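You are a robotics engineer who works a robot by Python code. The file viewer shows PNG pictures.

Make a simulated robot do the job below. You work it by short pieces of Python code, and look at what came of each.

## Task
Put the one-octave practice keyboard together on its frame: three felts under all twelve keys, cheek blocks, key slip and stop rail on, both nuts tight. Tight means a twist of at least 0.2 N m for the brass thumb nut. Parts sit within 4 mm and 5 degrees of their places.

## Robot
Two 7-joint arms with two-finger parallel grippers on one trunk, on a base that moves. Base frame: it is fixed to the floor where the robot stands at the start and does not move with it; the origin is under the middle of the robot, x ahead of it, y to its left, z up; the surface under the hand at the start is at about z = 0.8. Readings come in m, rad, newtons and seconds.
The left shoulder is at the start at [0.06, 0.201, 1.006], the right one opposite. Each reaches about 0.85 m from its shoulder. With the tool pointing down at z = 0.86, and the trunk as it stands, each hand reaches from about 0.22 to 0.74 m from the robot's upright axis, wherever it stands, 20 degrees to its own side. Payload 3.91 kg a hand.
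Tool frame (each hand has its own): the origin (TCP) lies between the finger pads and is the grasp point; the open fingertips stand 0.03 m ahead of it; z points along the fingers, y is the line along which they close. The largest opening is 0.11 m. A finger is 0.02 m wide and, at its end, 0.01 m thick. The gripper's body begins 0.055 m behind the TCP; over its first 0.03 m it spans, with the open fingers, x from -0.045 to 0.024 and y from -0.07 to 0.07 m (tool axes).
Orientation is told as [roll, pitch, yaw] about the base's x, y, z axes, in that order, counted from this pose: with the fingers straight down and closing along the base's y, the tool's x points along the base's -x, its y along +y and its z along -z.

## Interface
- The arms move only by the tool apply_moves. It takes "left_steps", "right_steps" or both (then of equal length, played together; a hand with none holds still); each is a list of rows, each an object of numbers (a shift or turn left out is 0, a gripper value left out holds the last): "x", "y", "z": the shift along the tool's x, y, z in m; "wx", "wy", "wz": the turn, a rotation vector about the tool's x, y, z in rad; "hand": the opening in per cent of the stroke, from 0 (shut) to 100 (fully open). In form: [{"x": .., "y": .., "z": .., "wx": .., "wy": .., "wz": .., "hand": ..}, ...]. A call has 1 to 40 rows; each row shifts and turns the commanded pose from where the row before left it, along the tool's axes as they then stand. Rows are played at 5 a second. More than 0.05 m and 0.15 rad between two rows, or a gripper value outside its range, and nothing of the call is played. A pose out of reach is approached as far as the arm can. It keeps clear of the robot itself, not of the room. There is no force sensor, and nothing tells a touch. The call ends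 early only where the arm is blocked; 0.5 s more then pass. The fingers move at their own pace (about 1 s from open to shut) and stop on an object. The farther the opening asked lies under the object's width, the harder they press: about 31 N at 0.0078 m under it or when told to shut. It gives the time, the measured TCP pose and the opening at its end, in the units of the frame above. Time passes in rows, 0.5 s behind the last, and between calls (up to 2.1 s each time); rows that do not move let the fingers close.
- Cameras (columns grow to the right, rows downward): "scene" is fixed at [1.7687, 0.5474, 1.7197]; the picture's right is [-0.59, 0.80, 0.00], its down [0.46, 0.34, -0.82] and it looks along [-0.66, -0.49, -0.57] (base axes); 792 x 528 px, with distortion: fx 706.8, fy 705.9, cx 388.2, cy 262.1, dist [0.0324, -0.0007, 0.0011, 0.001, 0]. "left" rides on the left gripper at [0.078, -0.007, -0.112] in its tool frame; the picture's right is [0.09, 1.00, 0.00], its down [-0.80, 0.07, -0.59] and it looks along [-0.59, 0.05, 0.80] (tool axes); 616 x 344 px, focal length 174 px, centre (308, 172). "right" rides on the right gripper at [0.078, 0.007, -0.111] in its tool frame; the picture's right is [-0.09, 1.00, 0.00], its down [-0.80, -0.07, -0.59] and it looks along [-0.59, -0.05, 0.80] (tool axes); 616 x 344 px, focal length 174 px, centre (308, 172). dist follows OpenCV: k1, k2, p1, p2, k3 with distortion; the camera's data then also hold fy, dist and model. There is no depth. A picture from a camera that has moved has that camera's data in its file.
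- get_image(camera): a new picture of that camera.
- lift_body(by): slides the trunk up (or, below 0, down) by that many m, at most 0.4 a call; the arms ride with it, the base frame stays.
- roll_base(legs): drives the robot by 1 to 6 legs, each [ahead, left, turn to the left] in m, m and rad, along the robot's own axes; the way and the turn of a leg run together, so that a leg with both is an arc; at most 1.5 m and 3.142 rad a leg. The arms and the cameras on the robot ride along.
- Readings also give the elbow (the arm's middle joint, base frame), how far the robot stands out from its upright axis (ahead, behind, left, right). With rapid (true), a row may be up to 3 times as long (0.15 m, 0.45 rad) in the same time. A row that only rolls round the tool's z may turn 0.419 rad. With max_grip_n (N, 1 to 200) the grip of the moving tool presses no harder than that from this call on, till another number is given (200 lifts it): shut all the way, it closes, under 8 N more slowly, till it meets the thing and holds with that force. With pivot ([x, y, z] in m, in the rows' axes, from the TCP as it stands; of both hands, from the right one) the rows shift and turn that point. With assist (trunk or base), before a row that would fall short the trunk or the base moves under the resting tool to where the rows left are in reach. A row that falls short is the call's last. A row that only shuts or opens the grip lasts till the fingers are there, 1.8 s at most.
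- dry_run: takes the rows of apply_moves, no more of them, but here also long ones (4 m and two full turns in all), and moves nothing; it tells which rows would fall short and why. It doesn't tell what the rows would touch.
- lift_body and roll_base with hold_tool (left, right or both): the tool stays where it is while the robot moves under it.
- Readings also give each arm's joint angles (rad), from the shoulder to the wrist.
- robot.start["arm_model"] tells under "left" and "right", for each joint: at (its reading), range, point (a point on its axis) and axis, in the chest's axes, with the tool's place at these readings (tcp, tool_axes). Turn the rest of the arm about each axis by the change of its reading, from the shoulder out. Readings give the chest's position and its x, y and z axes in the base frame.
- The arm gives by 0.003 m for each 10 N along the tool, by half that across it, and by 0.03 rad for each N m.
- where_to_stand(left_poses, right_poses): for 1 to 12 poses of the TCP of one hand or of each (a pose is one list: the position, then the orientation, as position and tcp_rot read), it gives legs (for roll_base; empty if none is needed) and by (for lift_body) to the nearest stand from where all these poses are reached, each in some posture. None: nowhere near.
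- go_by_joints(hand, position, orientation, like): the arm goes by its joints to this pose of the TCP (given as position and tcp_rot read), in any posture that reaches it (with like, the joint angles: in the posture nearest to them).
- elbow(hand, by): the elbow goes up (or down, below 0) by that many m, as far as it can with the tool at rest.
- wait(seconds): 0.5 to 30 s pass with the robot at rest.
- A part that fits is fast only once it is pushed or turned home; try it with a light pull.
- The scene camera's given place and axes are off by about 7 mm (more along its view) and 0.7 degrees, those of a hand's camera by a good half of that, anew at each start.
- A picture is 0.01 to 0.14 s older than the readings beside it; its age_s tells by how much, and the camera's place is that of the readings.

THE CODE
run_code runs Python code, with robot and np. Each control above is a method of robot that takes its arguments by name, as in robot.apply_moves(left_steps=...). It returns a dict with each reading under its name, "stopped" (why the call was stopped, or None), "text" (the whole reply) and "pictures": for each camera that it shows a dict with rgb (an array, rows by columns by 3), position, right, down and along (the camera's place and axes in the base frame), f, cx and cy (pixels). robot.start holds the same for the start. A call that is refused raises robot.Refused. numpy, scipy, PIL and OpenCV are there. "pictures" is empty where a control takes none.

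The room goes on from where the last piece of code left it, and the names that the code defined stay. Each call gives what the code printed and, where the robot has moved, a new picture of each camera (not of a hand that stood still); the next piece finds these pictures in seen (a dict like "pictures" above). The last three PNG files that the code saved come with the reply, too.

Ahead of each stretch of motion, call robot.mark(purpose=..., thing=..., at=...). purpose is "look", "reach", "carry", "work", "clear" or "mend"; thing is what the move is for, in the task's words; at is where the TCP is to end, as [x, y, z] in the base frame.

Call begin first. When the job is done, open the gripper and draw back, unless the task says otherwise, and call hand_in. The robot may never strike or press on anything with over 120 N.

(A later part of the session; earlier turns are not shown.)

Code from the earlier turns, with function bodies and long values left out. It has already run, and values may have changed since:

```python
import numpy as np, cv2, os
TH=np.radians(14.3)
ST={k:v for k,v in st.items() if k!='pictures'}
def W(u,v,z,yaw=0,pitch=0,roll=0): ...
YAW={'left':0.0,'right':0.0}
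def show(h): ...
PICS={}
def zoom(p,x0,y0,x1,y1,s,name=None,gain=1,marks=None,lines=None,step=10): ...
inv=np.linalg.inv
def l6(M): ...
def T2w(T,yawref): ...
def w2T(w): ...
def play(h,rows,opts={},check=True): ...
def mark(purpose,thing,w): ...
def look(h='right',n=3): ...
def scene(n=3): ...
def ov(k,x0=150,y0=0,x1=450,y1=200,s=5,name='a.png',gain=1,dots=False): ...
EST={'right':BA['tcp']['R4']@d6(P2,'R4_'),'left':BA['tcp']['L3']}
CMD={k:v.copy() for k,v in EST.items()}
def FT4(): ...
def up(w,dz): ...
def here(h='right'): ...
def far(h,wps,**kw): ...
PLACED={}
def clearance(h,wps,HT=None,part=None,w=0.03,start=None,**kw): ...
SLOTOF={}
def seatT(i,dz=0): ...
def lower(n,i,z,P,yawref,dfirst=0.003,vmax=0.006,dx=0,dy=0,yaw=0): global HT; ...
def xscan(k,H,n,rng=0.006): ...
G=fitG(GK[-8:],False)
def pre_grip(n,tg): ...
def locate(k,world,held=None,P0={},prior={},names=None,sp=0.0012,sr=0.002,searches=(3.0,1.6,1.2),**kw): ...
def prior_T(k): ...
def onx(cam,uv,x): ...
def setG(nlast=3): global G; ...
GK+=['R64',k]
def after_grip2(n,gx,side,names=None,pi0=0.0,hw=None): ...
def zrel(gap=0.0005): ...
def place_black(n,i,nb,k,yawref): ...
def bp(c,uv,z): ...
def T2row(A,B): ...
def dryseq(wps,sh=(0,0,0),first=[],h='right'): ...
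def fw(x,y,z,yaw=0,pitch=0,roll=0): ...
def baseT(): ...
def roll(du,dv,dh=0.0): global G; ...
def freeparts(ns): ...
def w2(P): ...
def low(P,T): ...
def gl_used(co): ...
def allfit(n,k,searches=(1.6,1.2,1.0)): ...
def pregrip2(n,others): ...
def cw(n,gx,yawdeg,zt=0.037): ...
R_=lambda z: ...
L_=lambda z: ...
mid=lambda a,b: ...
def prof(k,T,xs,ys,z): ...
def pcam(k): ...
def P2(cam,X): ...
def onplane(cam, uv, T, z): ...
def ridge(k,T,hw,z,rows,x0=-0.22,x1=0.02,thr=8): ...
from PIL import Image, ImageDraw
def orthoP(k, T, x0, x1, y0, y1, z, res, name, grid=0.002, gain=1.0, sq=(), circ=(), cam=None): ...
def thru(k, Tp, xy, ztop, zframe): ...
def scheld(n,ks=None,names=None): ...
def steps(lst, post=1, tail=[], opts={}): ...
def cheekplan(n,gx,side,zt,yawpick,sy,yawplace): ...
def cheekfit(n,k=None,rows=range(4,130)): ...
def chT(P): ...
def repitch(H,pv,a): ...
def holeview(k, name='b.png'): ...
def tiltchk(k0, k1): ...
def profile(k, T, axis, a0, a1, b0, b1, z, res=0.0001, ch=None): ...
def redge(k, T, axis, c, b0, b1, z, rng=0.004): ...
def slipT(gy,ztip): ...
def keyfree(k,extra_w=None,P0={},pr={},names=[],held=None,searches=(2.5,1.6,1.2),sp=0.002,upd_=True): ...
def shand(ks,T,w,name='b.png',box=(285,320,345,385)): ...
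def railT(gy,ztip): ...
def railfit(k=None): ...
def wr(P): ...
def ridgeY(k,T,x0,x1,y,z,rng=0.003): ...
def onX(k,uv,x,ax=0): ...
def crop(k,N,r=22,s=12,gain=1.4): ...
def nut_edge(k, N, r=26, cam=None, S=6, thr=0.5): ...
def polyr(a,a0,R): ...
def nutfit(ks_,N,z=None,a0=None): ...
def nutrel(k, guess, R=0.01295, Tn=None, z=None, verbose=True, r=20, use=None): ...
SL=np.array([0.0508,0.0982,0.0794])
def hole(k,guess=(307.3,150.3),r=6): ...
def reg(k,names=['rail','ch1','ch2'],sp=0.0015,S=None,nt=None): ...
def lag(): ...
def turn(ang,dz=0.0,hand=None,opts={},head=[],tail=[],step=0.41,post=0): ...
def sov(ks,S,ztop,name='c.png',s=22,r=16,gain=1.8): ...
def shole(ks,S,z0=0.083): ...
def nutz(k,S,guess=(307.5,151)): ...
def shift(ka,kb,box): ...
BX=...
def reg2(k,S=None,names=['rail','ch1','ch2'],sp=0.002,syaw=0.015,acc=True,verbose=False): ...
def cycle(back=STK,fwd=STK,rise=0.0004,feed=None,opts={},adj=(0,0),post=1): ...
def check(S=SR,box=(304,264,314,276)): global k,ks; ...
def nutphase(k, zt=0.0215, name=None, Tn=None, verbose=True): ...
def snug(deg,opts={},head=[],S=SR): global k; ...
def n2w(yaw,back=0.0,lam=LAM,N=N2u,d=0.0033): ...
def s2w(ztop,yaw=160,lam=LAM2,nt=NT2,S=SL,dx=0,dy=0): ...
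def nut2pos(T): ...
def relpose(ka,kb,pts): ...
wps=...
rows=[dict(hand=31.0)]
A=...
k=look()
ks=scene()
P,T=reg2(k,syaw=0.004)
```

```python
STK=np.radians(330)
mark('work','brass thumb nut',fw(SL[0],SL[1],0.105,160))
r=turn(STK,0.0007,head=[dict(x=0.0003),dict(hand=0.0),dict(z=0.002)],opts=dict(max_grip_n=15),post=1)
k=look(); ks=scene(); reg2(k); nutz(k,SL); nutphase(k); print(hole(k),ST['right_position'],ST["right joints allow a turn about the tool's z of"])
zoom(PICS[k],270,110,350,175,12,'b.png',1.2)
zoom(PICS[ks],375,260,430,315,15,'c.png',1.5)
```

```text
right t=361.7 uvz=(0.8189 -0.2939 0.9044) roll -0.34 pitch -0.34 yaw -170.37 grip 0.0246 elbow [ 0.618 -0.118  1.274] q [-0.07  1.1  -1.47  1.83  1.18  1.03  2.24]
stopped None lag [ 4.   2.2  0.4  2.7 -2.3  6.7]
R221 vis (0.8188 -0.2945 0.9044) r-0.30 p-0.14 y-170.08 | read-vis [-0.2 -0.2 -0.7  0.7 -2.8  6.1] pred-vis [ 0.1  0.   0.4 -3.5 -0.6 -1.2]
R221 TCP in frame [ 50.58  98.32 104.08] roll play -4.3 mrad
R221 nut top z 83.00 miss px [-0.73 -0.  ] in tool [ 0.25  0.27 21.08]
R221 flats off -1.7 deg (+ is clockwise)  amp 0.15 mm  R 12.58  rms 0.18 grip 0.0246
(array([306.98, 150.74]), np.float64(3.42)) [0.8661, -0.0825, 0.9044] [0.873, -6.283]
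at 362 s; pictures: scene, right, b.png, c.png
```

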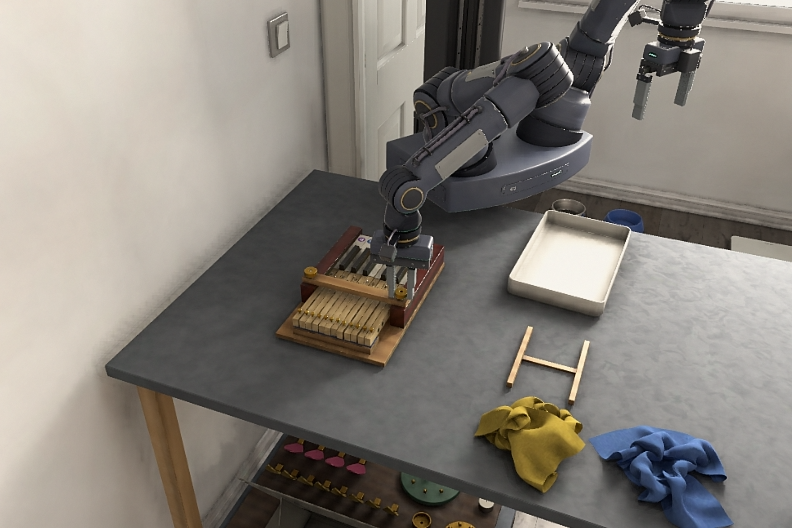

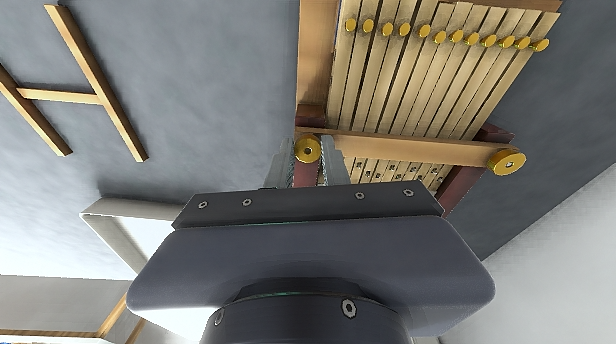

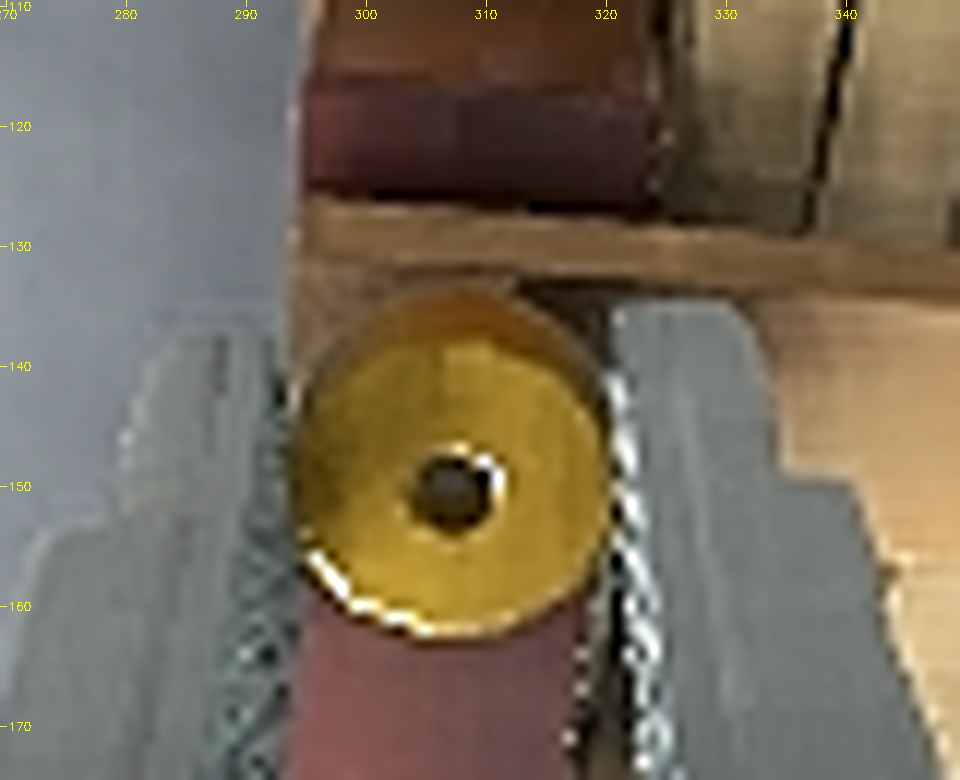

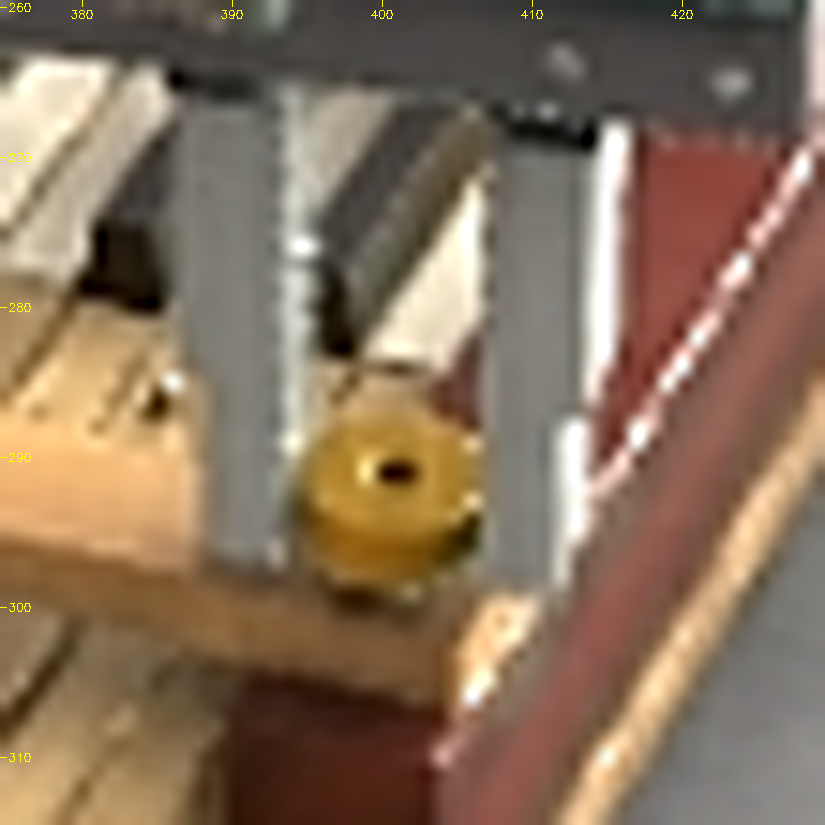

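```python
SE=[ks]; KE=[k]; BXL=(395,286,406,298)
r=cycle(STK,STK,rise=0.0009); check(SL,BXL); nutphase(k);
```

```text
right t=370.1 uvz=(0.8187 -0.2939 0.9046) roll -0.46 pitch -0.11 yaw -170.20 grip 0.0246 elbow [ 0.62  -0.119  1.276] q [-0.07  1.1  -1.47  1.83  1.19  1.02  2.24]
stopped None lag [3.8 2.2 0.2 4.7 1.7 3.7]
R223 vis (0.8184 -0.2945 0.9048) r-0.24 p0.09 y-169.91 | read-vis [ 0.2  0.  -0.6  3.2 -3.5  5.5] pred-vis [ 0.4  0.1  0.5  1.1 -4.   2.9]
R223 TCP in frame [ 50.16  98.33 104.54] roll play -4.8 mrad
Traceback (most recent call last):
  File "code220", line 3, in <module>
    r=cycle(STK,STK,rise=0.0009); check(SL,BXL); nutphase(k);
                                  ~~~~~^^^^^^^^
  File "code198", line 11, in check
    k=look(); ks=scene(); reg2(k); print('hole',hole(k),'nut shift px',shift(SE[0],ks,box),shift(SE[-1],ks,box),'frame',shift('S172',ks,BX['rear left'])[0],shift('S172',ks,BX['front left'])[0],ST['right_position'],ST['right_grip_width']); SE.append(ks); KE.append(k)
                                                                                                                                                            ~~~~~^^^^^^^^^^^^^^^^^^^^^^^^^^^^
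  File "code194", line 6, in shift
    cc,M=cv2.findTransformECC(a,g(kb),M,cv2.MOTION_TRANSLATION,(3,200,1e-6),None,1); return (M[:,2]-[x0,y0]).round(2),round(cc,3)
         ~~~~~~~~~~~~~~~~~~~~^^^^^^^^^^^^^^^^^^^^^^^^^^^^^^^^^^^^^^^^^^^^^^^^^^^^^^
cv2.error: OpenCV(4.12.0) /io/opencv/modules/video/src/ecc.cpp:574: error: (-7:Iterations do not converge) NaN encountered. in function 'findTransformECC'
at 370 s; pictures: scene
```

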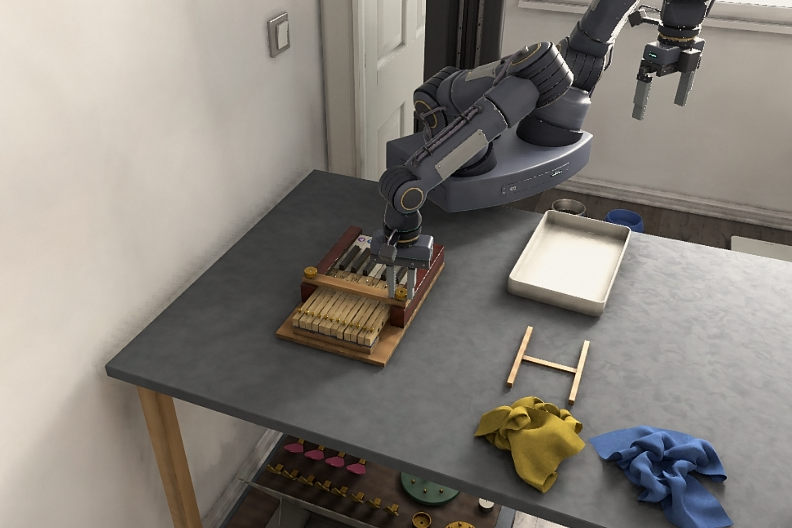

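```python
BX['front left']=BX['rear right']
check(SL,BXL); nutphase(k);
```

```text
R225 vis (0.8184 -0.2944 0.9048) r-0.21 p0.12 y-169.91 | read-vis [ 0.2  0.1 -0.6  3.7 -4.   5.5] pred-vis [ 0.   0.1 -0.   0.5 -0.5  0. ]
R225 TCP in frame [ 50.11  98.39 104.49] roll play -4.1 mrad
hole (array([306.92, 149.96]), np.float64(3.46)) nut shift px (array([0.05, 0.29]), 0.938) (array([0.05, 0.29]), 0.938) frame [0.05 0.02] [ 0.03 -0.02] [0.8659, -0.0826, 0.9046] 0.0246
R225 flats off -0.5 deg (+ is clockwise)  amp 0.16 mm  R 12.72  rms 0.20 grip 0.0246
at 370 s; pictures: b.png
```

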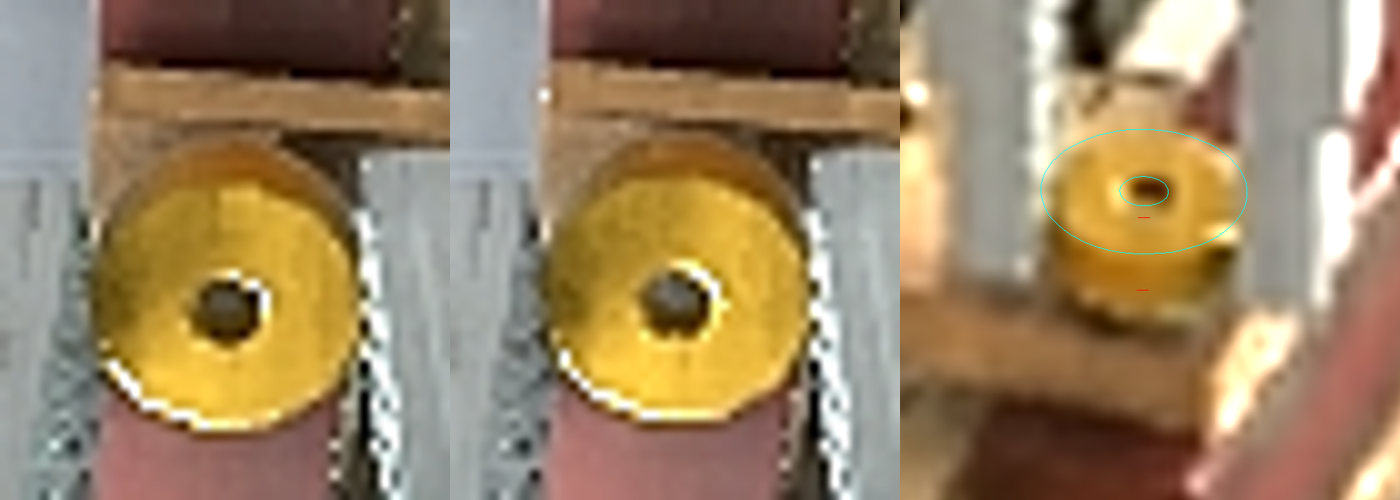

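```python
r=cycle(STK,STK,rise=0.0002); check(SL,BXL); nutphase(k);
```

```text
right t=378.9 uvz=(0.8184 -0.2943 0.9037) roll -0.23 pitch 0.00 yaw -170.32 grip 0.0246 elbow [ 0.621 -0.117  1.27 ] q [-0.07  1.11 -1.48  1.83  1.2   1.03  2.23]
stopped None lag [3.4 2.5 0.4 0.7 3.7 5.7]
R227 vis (0.8185 -0.2944 0.9030) r-0.08 p0.24 y-170.03 | read-vis [-0.1 -0.4 -0.9  2.6 -3.6  4.1] pred-vis [-0.1  0.  -1.   2.4 -2.  -2.2]
R227 TCP in frame [ 50.23  98.42 102.73] roll play -2.6 mrad
hole (array([306.76, 151.07]), np.float64(2.92)) nut shift px (array([0.14, 0.56]), 0.903) (array([0.07, 0.29]), 0.927) frame [0.05 0.  ] [ 0.05 -0.01] [0.8657, -0.083, 0.9037] 0.0246
R227 flats off -1.8 deg (+ is clockwise)  amp 0.11 mm  R 12.52  rms 0.15 grip 0.0246
at 379 s; pictures: scene, b.png
```

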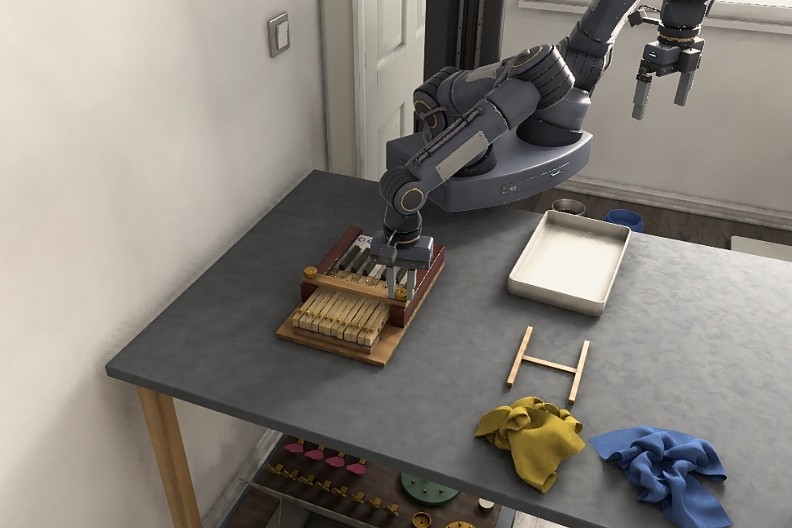

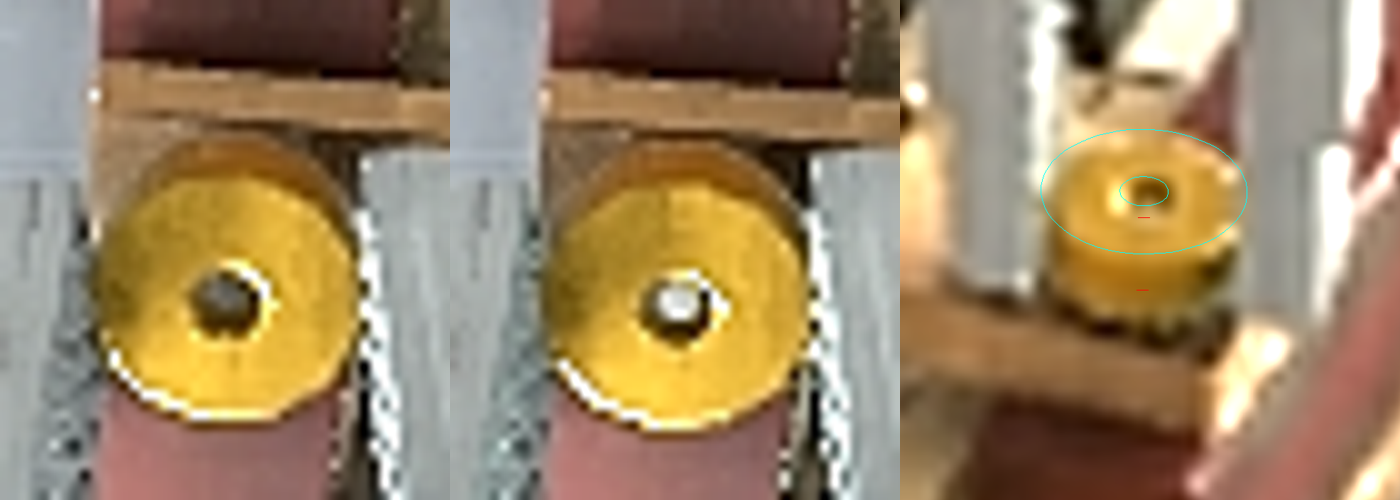

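```python
r=cycle(STK,STK,rise=0.001); check(SL,BXL); nutphase(k);
```

```text
right t=387.4 uvz=(0.8187 -0.2941 0.9041) roll -0.34 pitch -0.23 yaw -170.37 grip 0.0246 elbow [ 0.617 -0.116  1.27 ] q [-0.07  1.11 -1.48  1.83  1.19  1.03  2.24]
stopped None lag [ 3.8  2.4  0.1  2.7 -0.3  6.7]
R229 vis (0.8192 -0.2943 0.9043) r-0.35 p-0.11 y-170.09 | read-vis [ 0.5  0.4 -0.1 -0.9 -2.2  5.7] pred-vis [-0.7 -0.1  1.2 -4.9  6.1 -1. ]
R229 TCP in frame [ 50.97  98.48 104.03] roll play -4.0 mrad
hole (array([306.77, 150.33]), np.float64(2.96)) nut shift px (array([-0.04,  0.7 ]), 0.858) (array([-0.02,  0.22]), 0.943) frame [0.06 0.01] [ 0.06 -0.02] [0.866, -0.0828, 0.9041] 0.0246
R229 flats off -2.1 deg (+ is clockwise)  amp 0.17 mm  R 12.46  rms 0.16 grip 0.0246
at 387 s; pictures: scene, b.png
```

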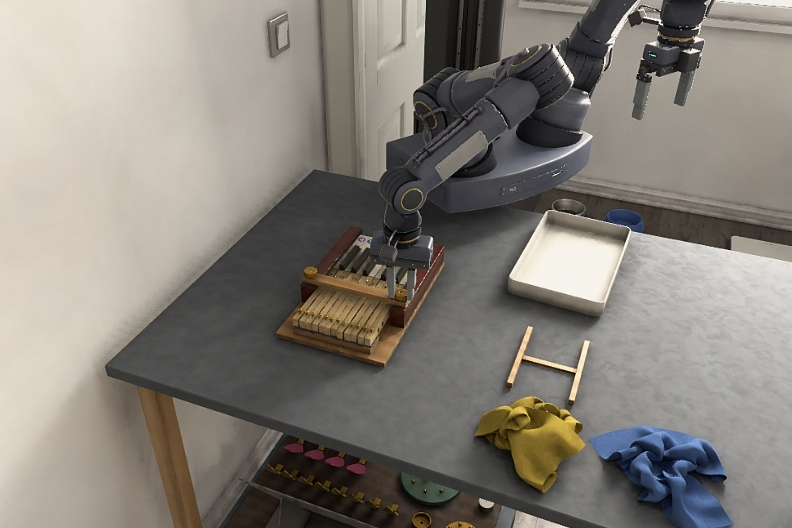

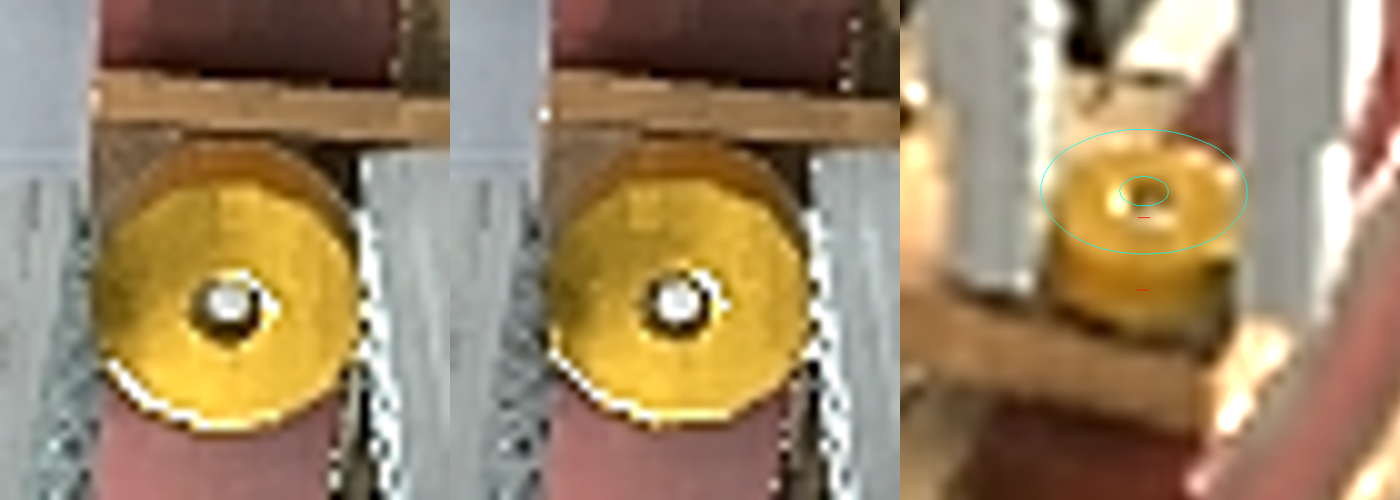

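```python
r=cycle(np.radians(240),np.radians(80),rise=0.0,opts=dict(max_grip_n=31))
k=look(); ph=nutphase(k); KE.append(k); tot=1320+80; w_ref=ST['right_grip_width']
zoom(PICS[k],270,110,350,175,12,'b.png',1.2)
```

```text
right t=392.1 uvz=(0.8182 -0.2942 0.9033) roll 0.17 pitch 0.11 yaw -10.12 grip 0.0242 elbow [ 0.635 -0.221  1.354] q [ 0.08  0.73 -1.03  1.84  0.66  0.68 -0.22]
stopped None lag [-3.8 -1.1  0.7 -1.2 -2.6  2.2]
R231 flats off -0.0 deg (+ is clockwise)  amp 0.16 mm  R 12.73  rms 0.23 grip 0.0242
at 392 s; pictures: scene, right, b.png
```

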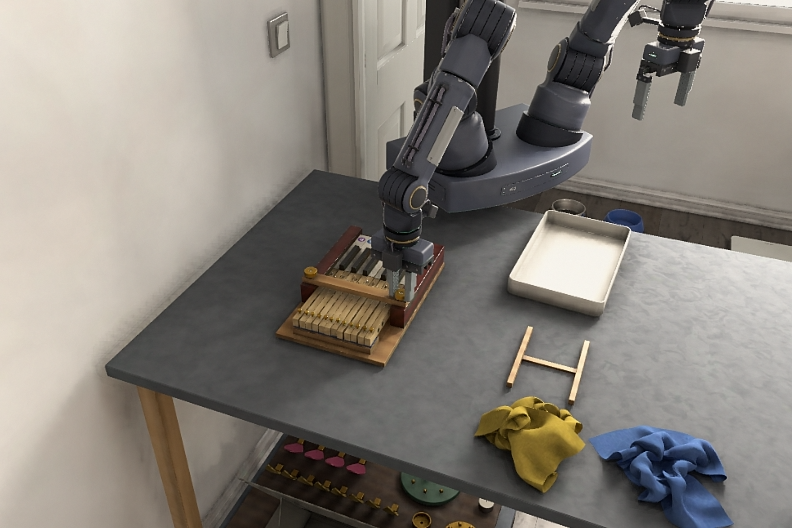

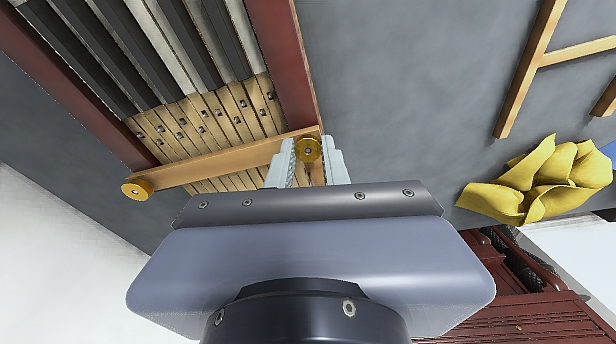

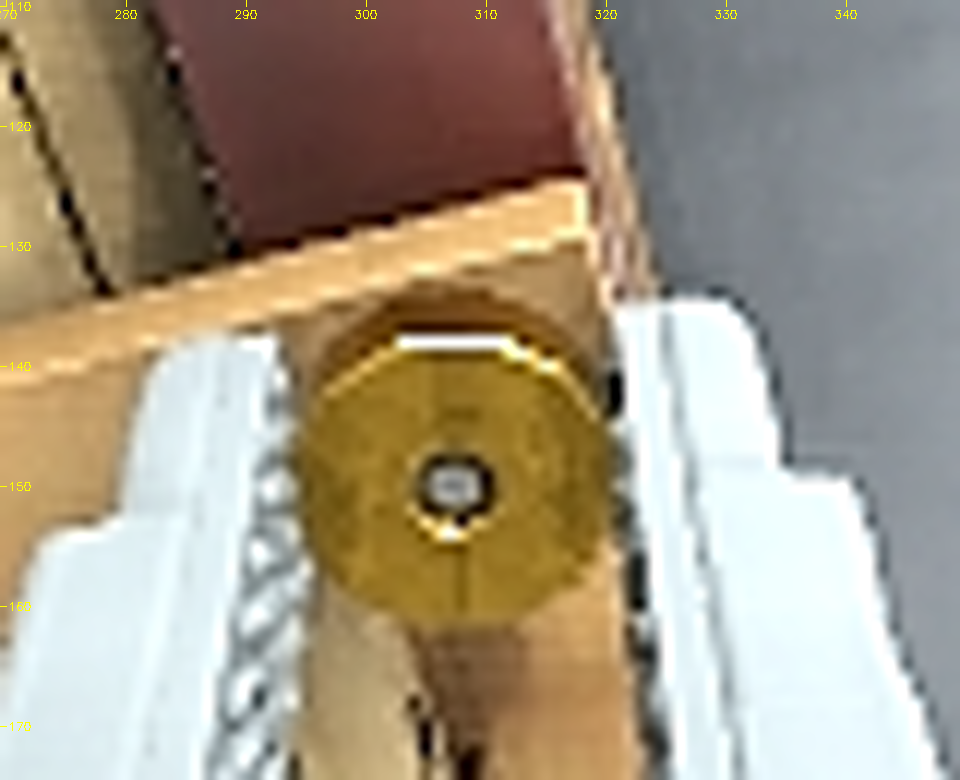

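```python
for i in range(5):
    r=turn(np.radians(22),0.00006,post=1,step=0.2); tot+=22
    k=look(); ph=nutphase(k); KE.append(k); print('total',tot)
    if abs(ph)>3.5 or ST['right_grip_width']>w_ref+0.0003 or lag()[5]<-8 or r['stopped']: break
zoom(PICS[k],270,110,350,175,12,'b.png',1.2)
```

```text
right t=392.9 uvz=(0.8182 -0.2942 0.9033) roll 0.23 pitch 0.46 yaw -32.12 grip 0.0242 elbow [ 0.636 -0.203  1.346] q [ 0.05  0.78 -1.1   1.83  0.76  0.72  0.09]
stopped None lag [-4.   0.4  0.6 -4.1  3.   2.3]
R232 flats off -1.4 deg (+ is clockwise)  amp 0.19 mm  R 12.75  rms 0.20 grip 0.0242
total 1422
right t=393.8 uvz=(0.8183 -0.2941 0.9032) roll -0.06 pitch 0.57 yaw -53.83 grip 0.0242 elbow [ 0.632 -0.187  1.337] q [ 0.01  0.84 -1.19  1.83  0.87  0.78  0.4 ]
stopped None lag [-3.6  2.   0.6 -0.9  5.4 -2.7]
R233 flats off 0.1 deg (+ is clockwise)  amp 0.18 mm  R 12.72  rms 0.17 grip 0.0242
total 1444
right t=394.5 uvz=(0.8183 -0.2939 0.9032) roll 0.06 pitch 0.23 yaw -75.21 grip 0.0243 elbow [ 0.627 -0.17   1.324] q [-0.02  0.89 -1.25  1.84  0.94  0.81  0.72]
stopped None lag [ -2.3   3.2   0.6  -4.4   0.4 -13.7]
R234 flats off -1.4 deg (+ is clockwise)  amp 0.10 mm  R 12.69  rms 0.15 grip 0.0243
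total 1466
at 394 s; pictures: scene, right, b.png
```

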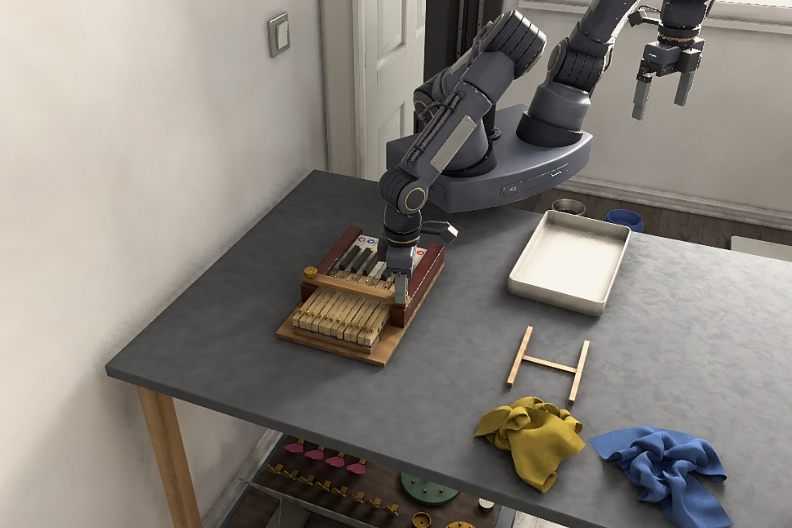

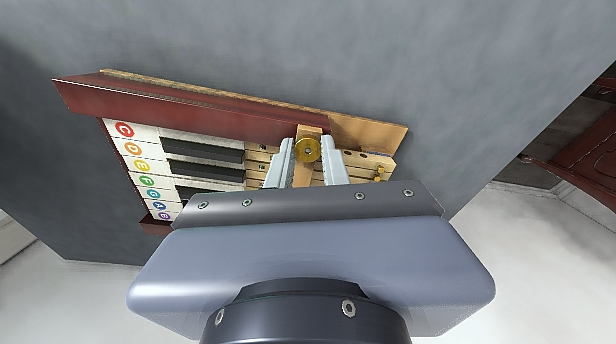

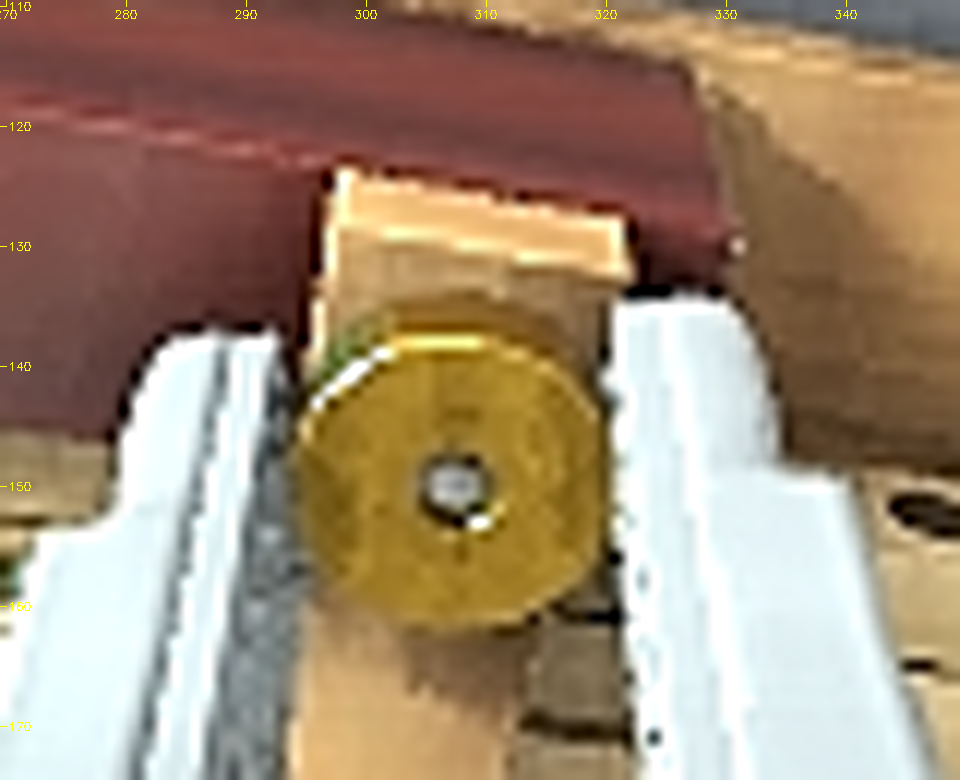

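```python
r=turn(np.radians(8),0.0,post=1,step=0.15); tot+=8
k=look(); ph=nutphase(k); KE.append(k); print(ST['right_tcp_rot'],ST['right_joint angles'])
ks=scene(); print(shift('S172',ks,BX['rear left']),shift('S172',ks,BX['rear right']))
zoom(PICS[k],270,110,350,175,12,'b.png',1.2)
```

```text
right t=395.0 uvz=(0.8184 -0.2943 0.9032) roll -0.23 pitch 0.34 yaw -83.69 grip 0.0245 elbow [ 0.626 -0.164  1.32 ] q [-0.02  0.91 -1.28  1.83  0.96  0.83  0.85]
stopped None lag [-2.2  3.6  0.6  0.1  3.  -5.3]
R235 flats off -8.9 deg (+ is clockwise)  amp 0.09 mm  R 12.94  rms 0.17 grip 0.0245
[-0.004, 0.006, -1.211] [-0.023, 0.908, -1.276, 1.833, 0.965, 0.834, 0.85]
(array([0.05, 0.01]), 0.997) (array([ 0.05, -0.01]), 0.989)
at 395 s; pictures: scene, right, b.png
```

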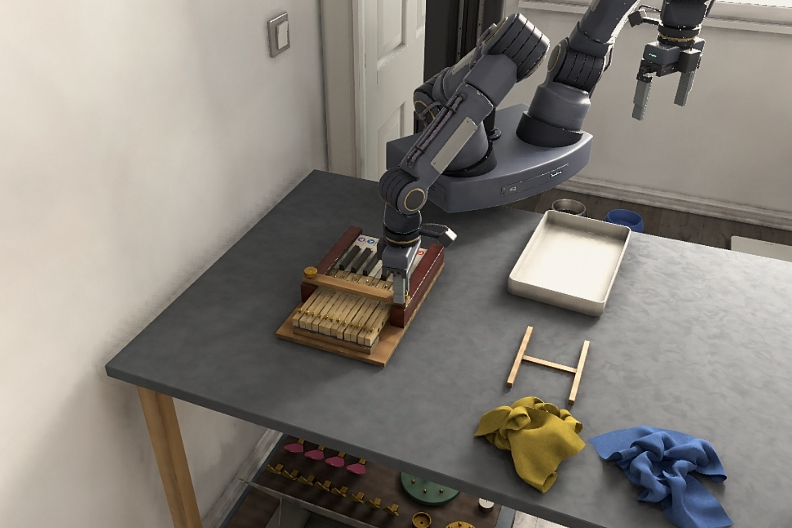

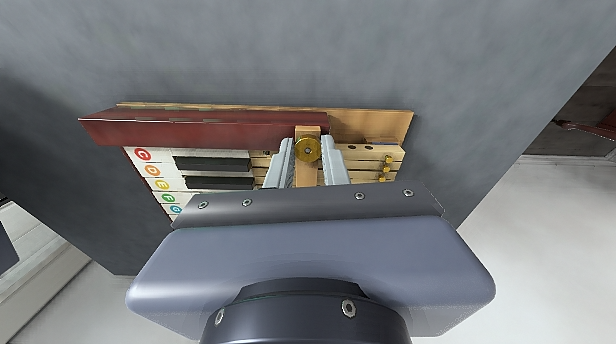

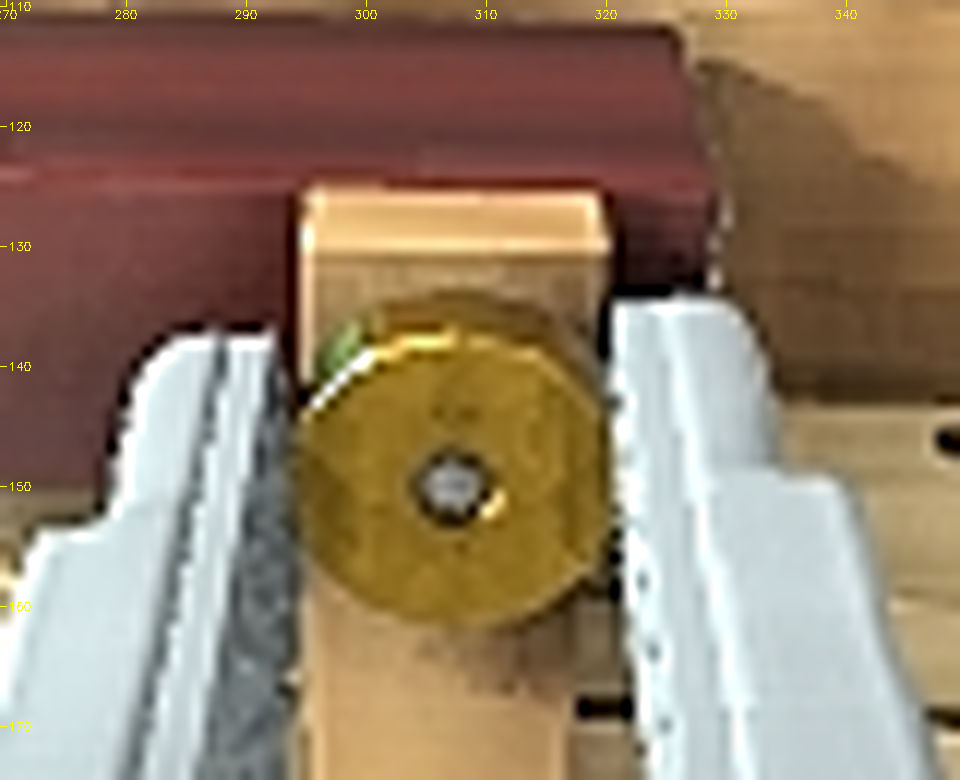

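```python
mark('clear','brass thumb nut',up(here(),0.12))
print(ST['right_tcp_rot'],ST['right_joint angles'],lag())
r=play('right',[dict(hand=40.0)],{},check=False); print(ST['right_tcp_rot'],ST['right_joint angles'],lag())
k=look(); ph=nutphase(k); P,T=reg2(k,verbose=True); nutz(k,SL)
ov(k,70,90,430,230,4,'a.png',1.1)
zoom(PICS[k],270,110,350,175,12,'b.png',1.2)
```

```text
[-0.004, 0.006, -1.211] [-0.023, 0.908, -1.276, 1.833, 0.965, 0.834, 0.85] [-2.2  3.6  0.6  0.1  3.  -5.3]
[-0.005, 0.005, -1.22] [-0.023, 0.909, -1.278, 1.833, 0.965, 0.836, 0.859] [-1.6  3.1  0.7  1.1  2.   3.7]
R237 flats off -9.7 deg (+ is clockwise)  amp 0.17 mm  R 12.79  rms 0.15 grip 0.0435
R237/F n2 0.17px R237/E n20 0.39px R237/rail n56 0.46px R237/k4 n98 0.45px R237/k5 n59 0.37px R237/fr n173 0.30px R237/C n79 0.50px R237/ch1 n193 0.33px R237/D n61 0.35px
R237 vis (0.8187 -0.2953 0.9028) r-0.30 p0.34 y-84.31 | read-vis [ 1.5 -0.4 -0.9 -0.3 -0.6 -1.4] pred-vis [ 1.   0.6 -1.1 -2.8  0.2 -3.8]
R237 TCP in frame [ 50.48  97.44 102.56] roll play 2.0 mrad
R237 nut top z 79.50 miss px [0.48 0.01] in tool [ 0.6   0.51 23.06]
at 396 s; pictures: scene, right, a.png, b.png
```

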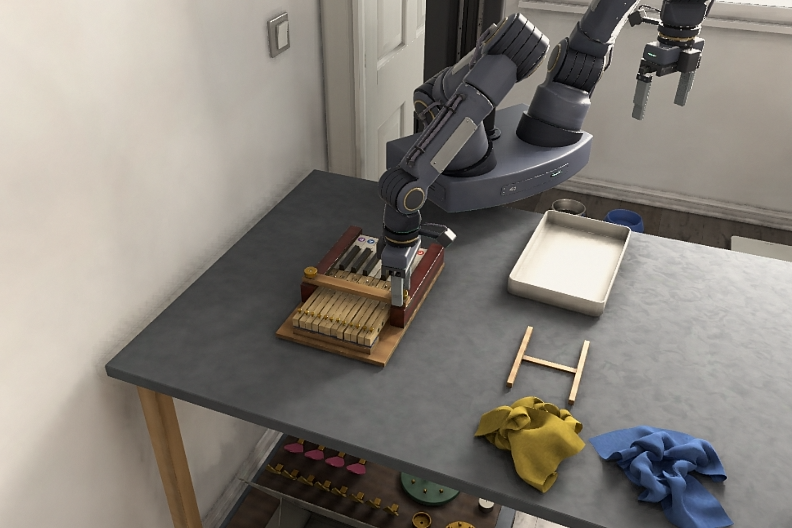

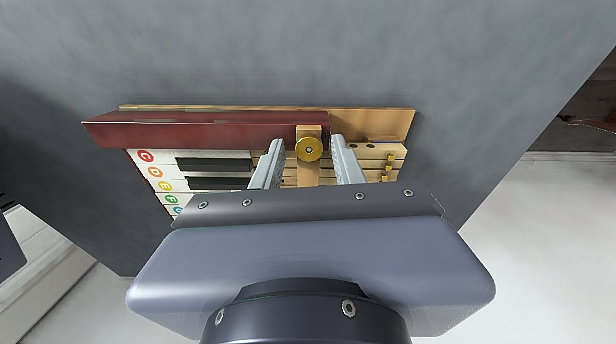

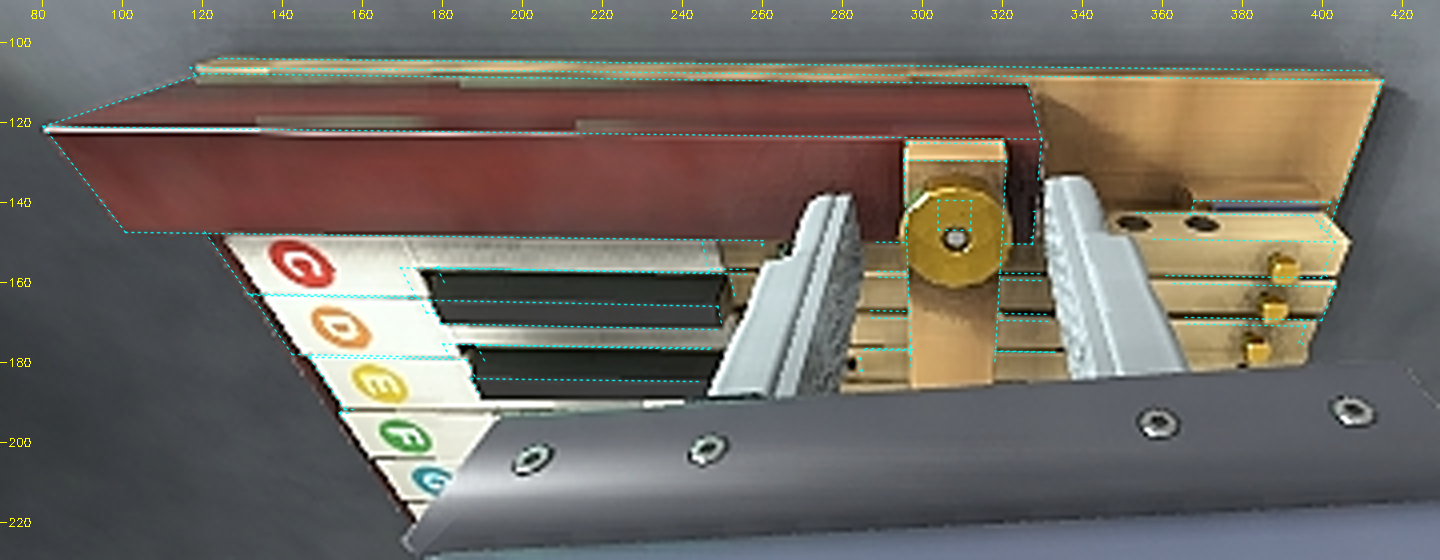

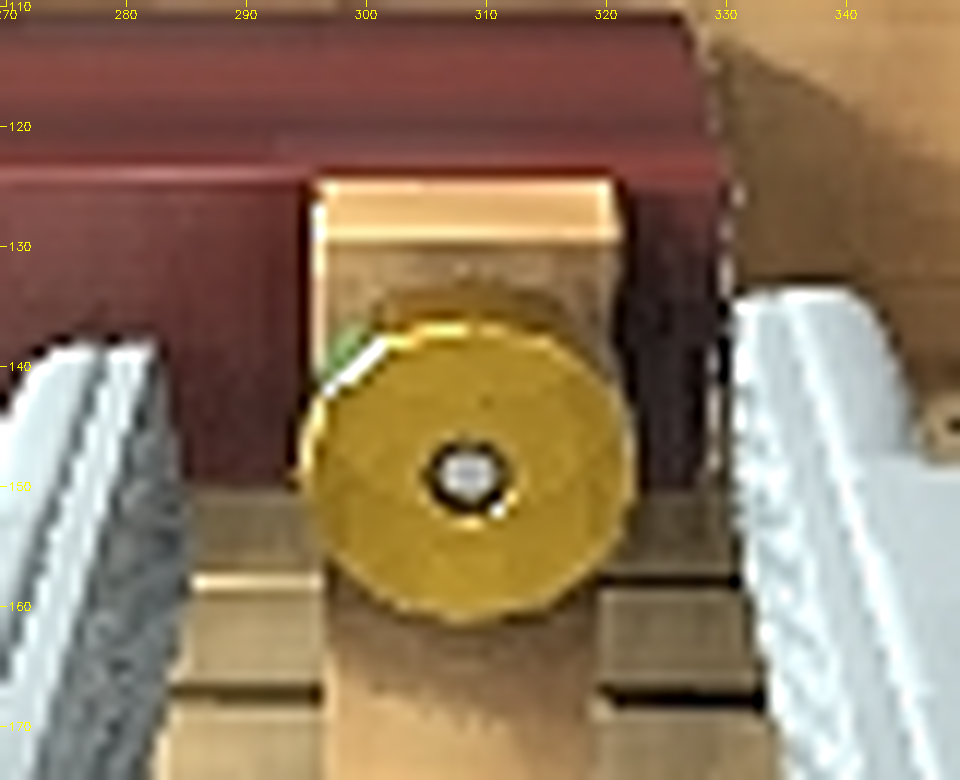

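```python
w0=T2w(G@CMD['right'],YAW['right']); print(np.degrees(w0[5]-TH))
g=W(0.69,-0.39,1.09,-5)
wps=[up(w0,0.02),up(w0,0.045),W(0.78,-0.325,1.01,-55),g]
far('right',wps,dry=True,opts=dict(rapid=True),vmax=0.05,wmax=0.25); clearance('right',wps,w=0.06)
mark('clear','brass thumb nut',g)
r=far('right',wps,grip=0.11,gat=0.3,opts=dict(rapid=True,max_grip_n=200),vmax=0.05,wmax=0.25,post=1)
k=look(); ks=scene(); print(r['stopped'],ST['right_grip_width'])
zoom(PICS[ks],265,215,460,375,6,'c.png',1.25)
```

```text
-84.11745623319621
9 every row is in reach
clear {'wall': 0.333, 'chest': 0.116, 'stud': 0.025}
right t=398.2 uvz=(0.6919 -0.3915 1.0873) roll 0.00 pitch 0.00 yaw -4.73 grip 0.1099 elbow [ 0.448 -0.273  1.448] q [-1.04  0.48 -2.38  2.12  0.29  1.04 -0.39]
None 0.1099
at 398 s; pictures: scene, right, c.png
```

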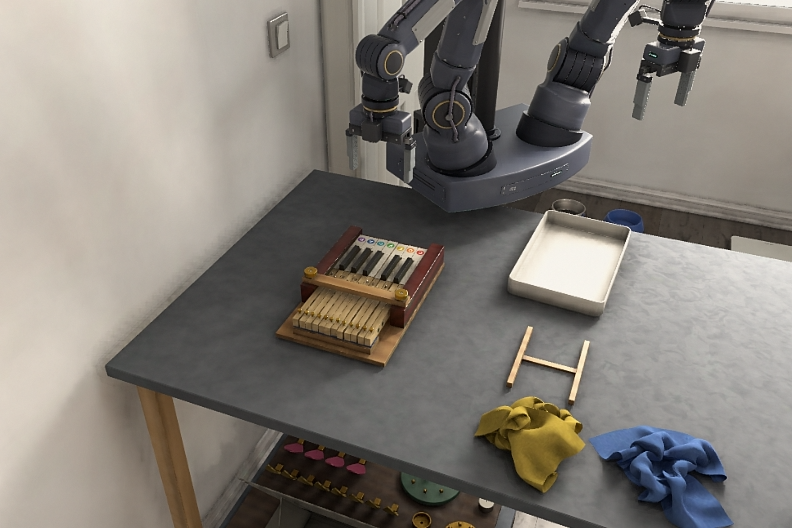

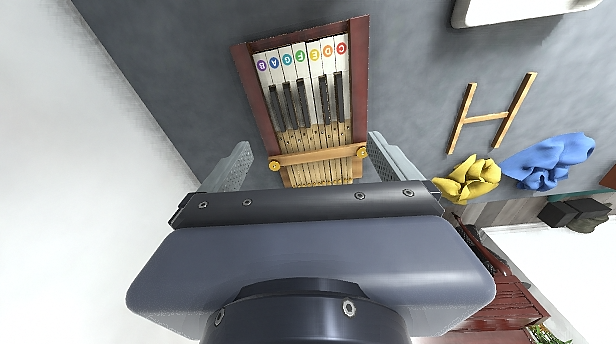

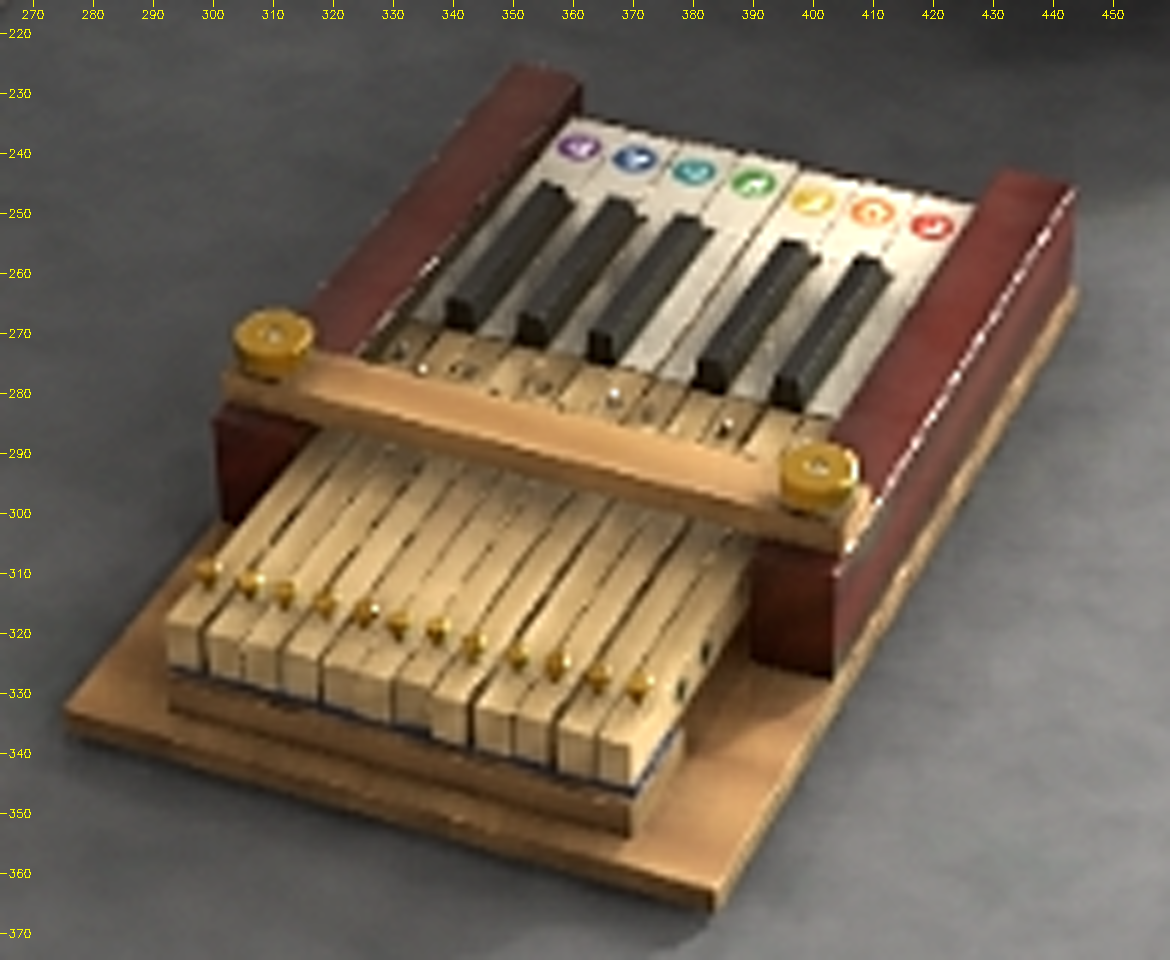

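```python
P,T=reg2(k,verbose=True,sp=0.004,syaw=0.004)
for m in [m for m in PLACED if m in SLOTOF]:
    print(m,SLOTOF[m],'now dx %.1f dy %.1f dz %.1f mm yaw %.2f deg'%(P[m+'_0']*1000,P[m+'_1']*1000,P[m+'_2']*1000,np.degrees(P[m+'_5'])),'| stored',(l6(inv(seatT(SLOTOF[m]))@PLACED[m])*1000).round(1))
ov(k,220,5,390,195,6,'a.png',1.2)
first=[q for q in PICS if q[0]=='S'][0]; print(first)
Image.fromarray(np.vstack([np.asarray(PICS[first]['rgb']).astype(np.uint8)[150:],np.asarray(PICS[ks]['rgb']).astype(np.uint8)[150:]])).resize((1188,1134),Image.BICUBIC).save('b.png')
orthoP(k,FT4(),-0.16,0.16,-0.13,0.13,0.0476,0.0003,'c.png',0.02,1.2);
```

```text
R238/k3 n17 0.49px R238/ch1 n62 0.40px R238/F n38 0.38px R238/E n21 0.42px R238/B n53 0.41px R238/rail n110 0.44px R238/ch2 n75 0.61px R238/k1 n52 0.60px R238/k4 n2 0.71px R238/k5 n14 0.40px R238/fr n70 0.33px R238/A n39 0.50px R238/G n36 0.38px R238/C n15 0.51px R238/k2 n32 0.46px R238/D n27 0.27px
R238 vis (0.6912 -0.3917 1.0884) r0.04 p0.03 y-4.82 | read-vis [-0.5 -0.5  0.5 -0.2  0.2 -1.1] pred-vis [ 1.4  1.5 -1.6  0.6 -0.5  3.2]
R238 TCP in frame [-77.51   1.78 288.13] roll play 0.0 mrad
E 4 now dx 1.5 dy 0.1 dz 0.0 mm yaw -0.45 deg | stored [ 1.5  0.1  0.   0.   0.  -7.9]
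D 2 now dx -3.6 dy -0.7 dz 0.0 mm yaw -0.56 deg | stored [-3.6 -0.7  0.   0.   0.  -9.7]
F 5 now dx -1.1 dy -0.6 dz 0.0 mm yaw -0.32 deg | stored [-1.1 -0.6  0.1  0.   0.  -5.6]
B 11 now dx 0.6 dy -0.1 dz 0.0 mm yaw -0.36 deg | stored [ 0.6 -0.1  0.1  0.   0.  -6.4]
C 0 now dx -3.6 dy 0.4 dz 0.0 mm yaw -0.77 deg | stored [ -3.6   0.4   0.    0.    0.  -13.5]
k4 1 now dx 2.3 dy -0.5 dz 0.0 mm yaw -0.81 deg | stored [  2.3  -0.5   0.    0.    0.  -14.1]
k5 3 now dx 2.0 dy -0.2 dz 0.0 mm yaw 0.05 deg | stored [ 2.  -0.2 -0.1  0.   0.   0.8]
A 9 now dx 0.5 dy 0.2 dz 0.0 mm yaw -0.01 deg | stored [ 0.5  0.2  0.   0.   0.  -0.2]
k1 10 now dx 1.3 dy 0.5 dz 0.0 mm yaw 0.23 deg | stored [ 1.3  0.5 -0.1  0.   0.   4. ]
G 7 now dx -0.0 dy -0.1 dz 0.0 mm yaw -0.36 deg | stored [-0.  -0.1  0.1  0.   0.  -6.3]
k3 8 now dx 0.4 dy 0.3 dz 0.0 mm yaw 0.10 deg | stored [ 0.4  0.3 -0.1  0.   0.   1.7]
k2 6 now dx 1.2 dy -0.0 dz 0.0 mm yaw -0.04 deg | stored [ 1.2 -0.   0.   0.   0.  -0.6]
S0
at 398 s; pictures: a.png, b.png, c.png
```

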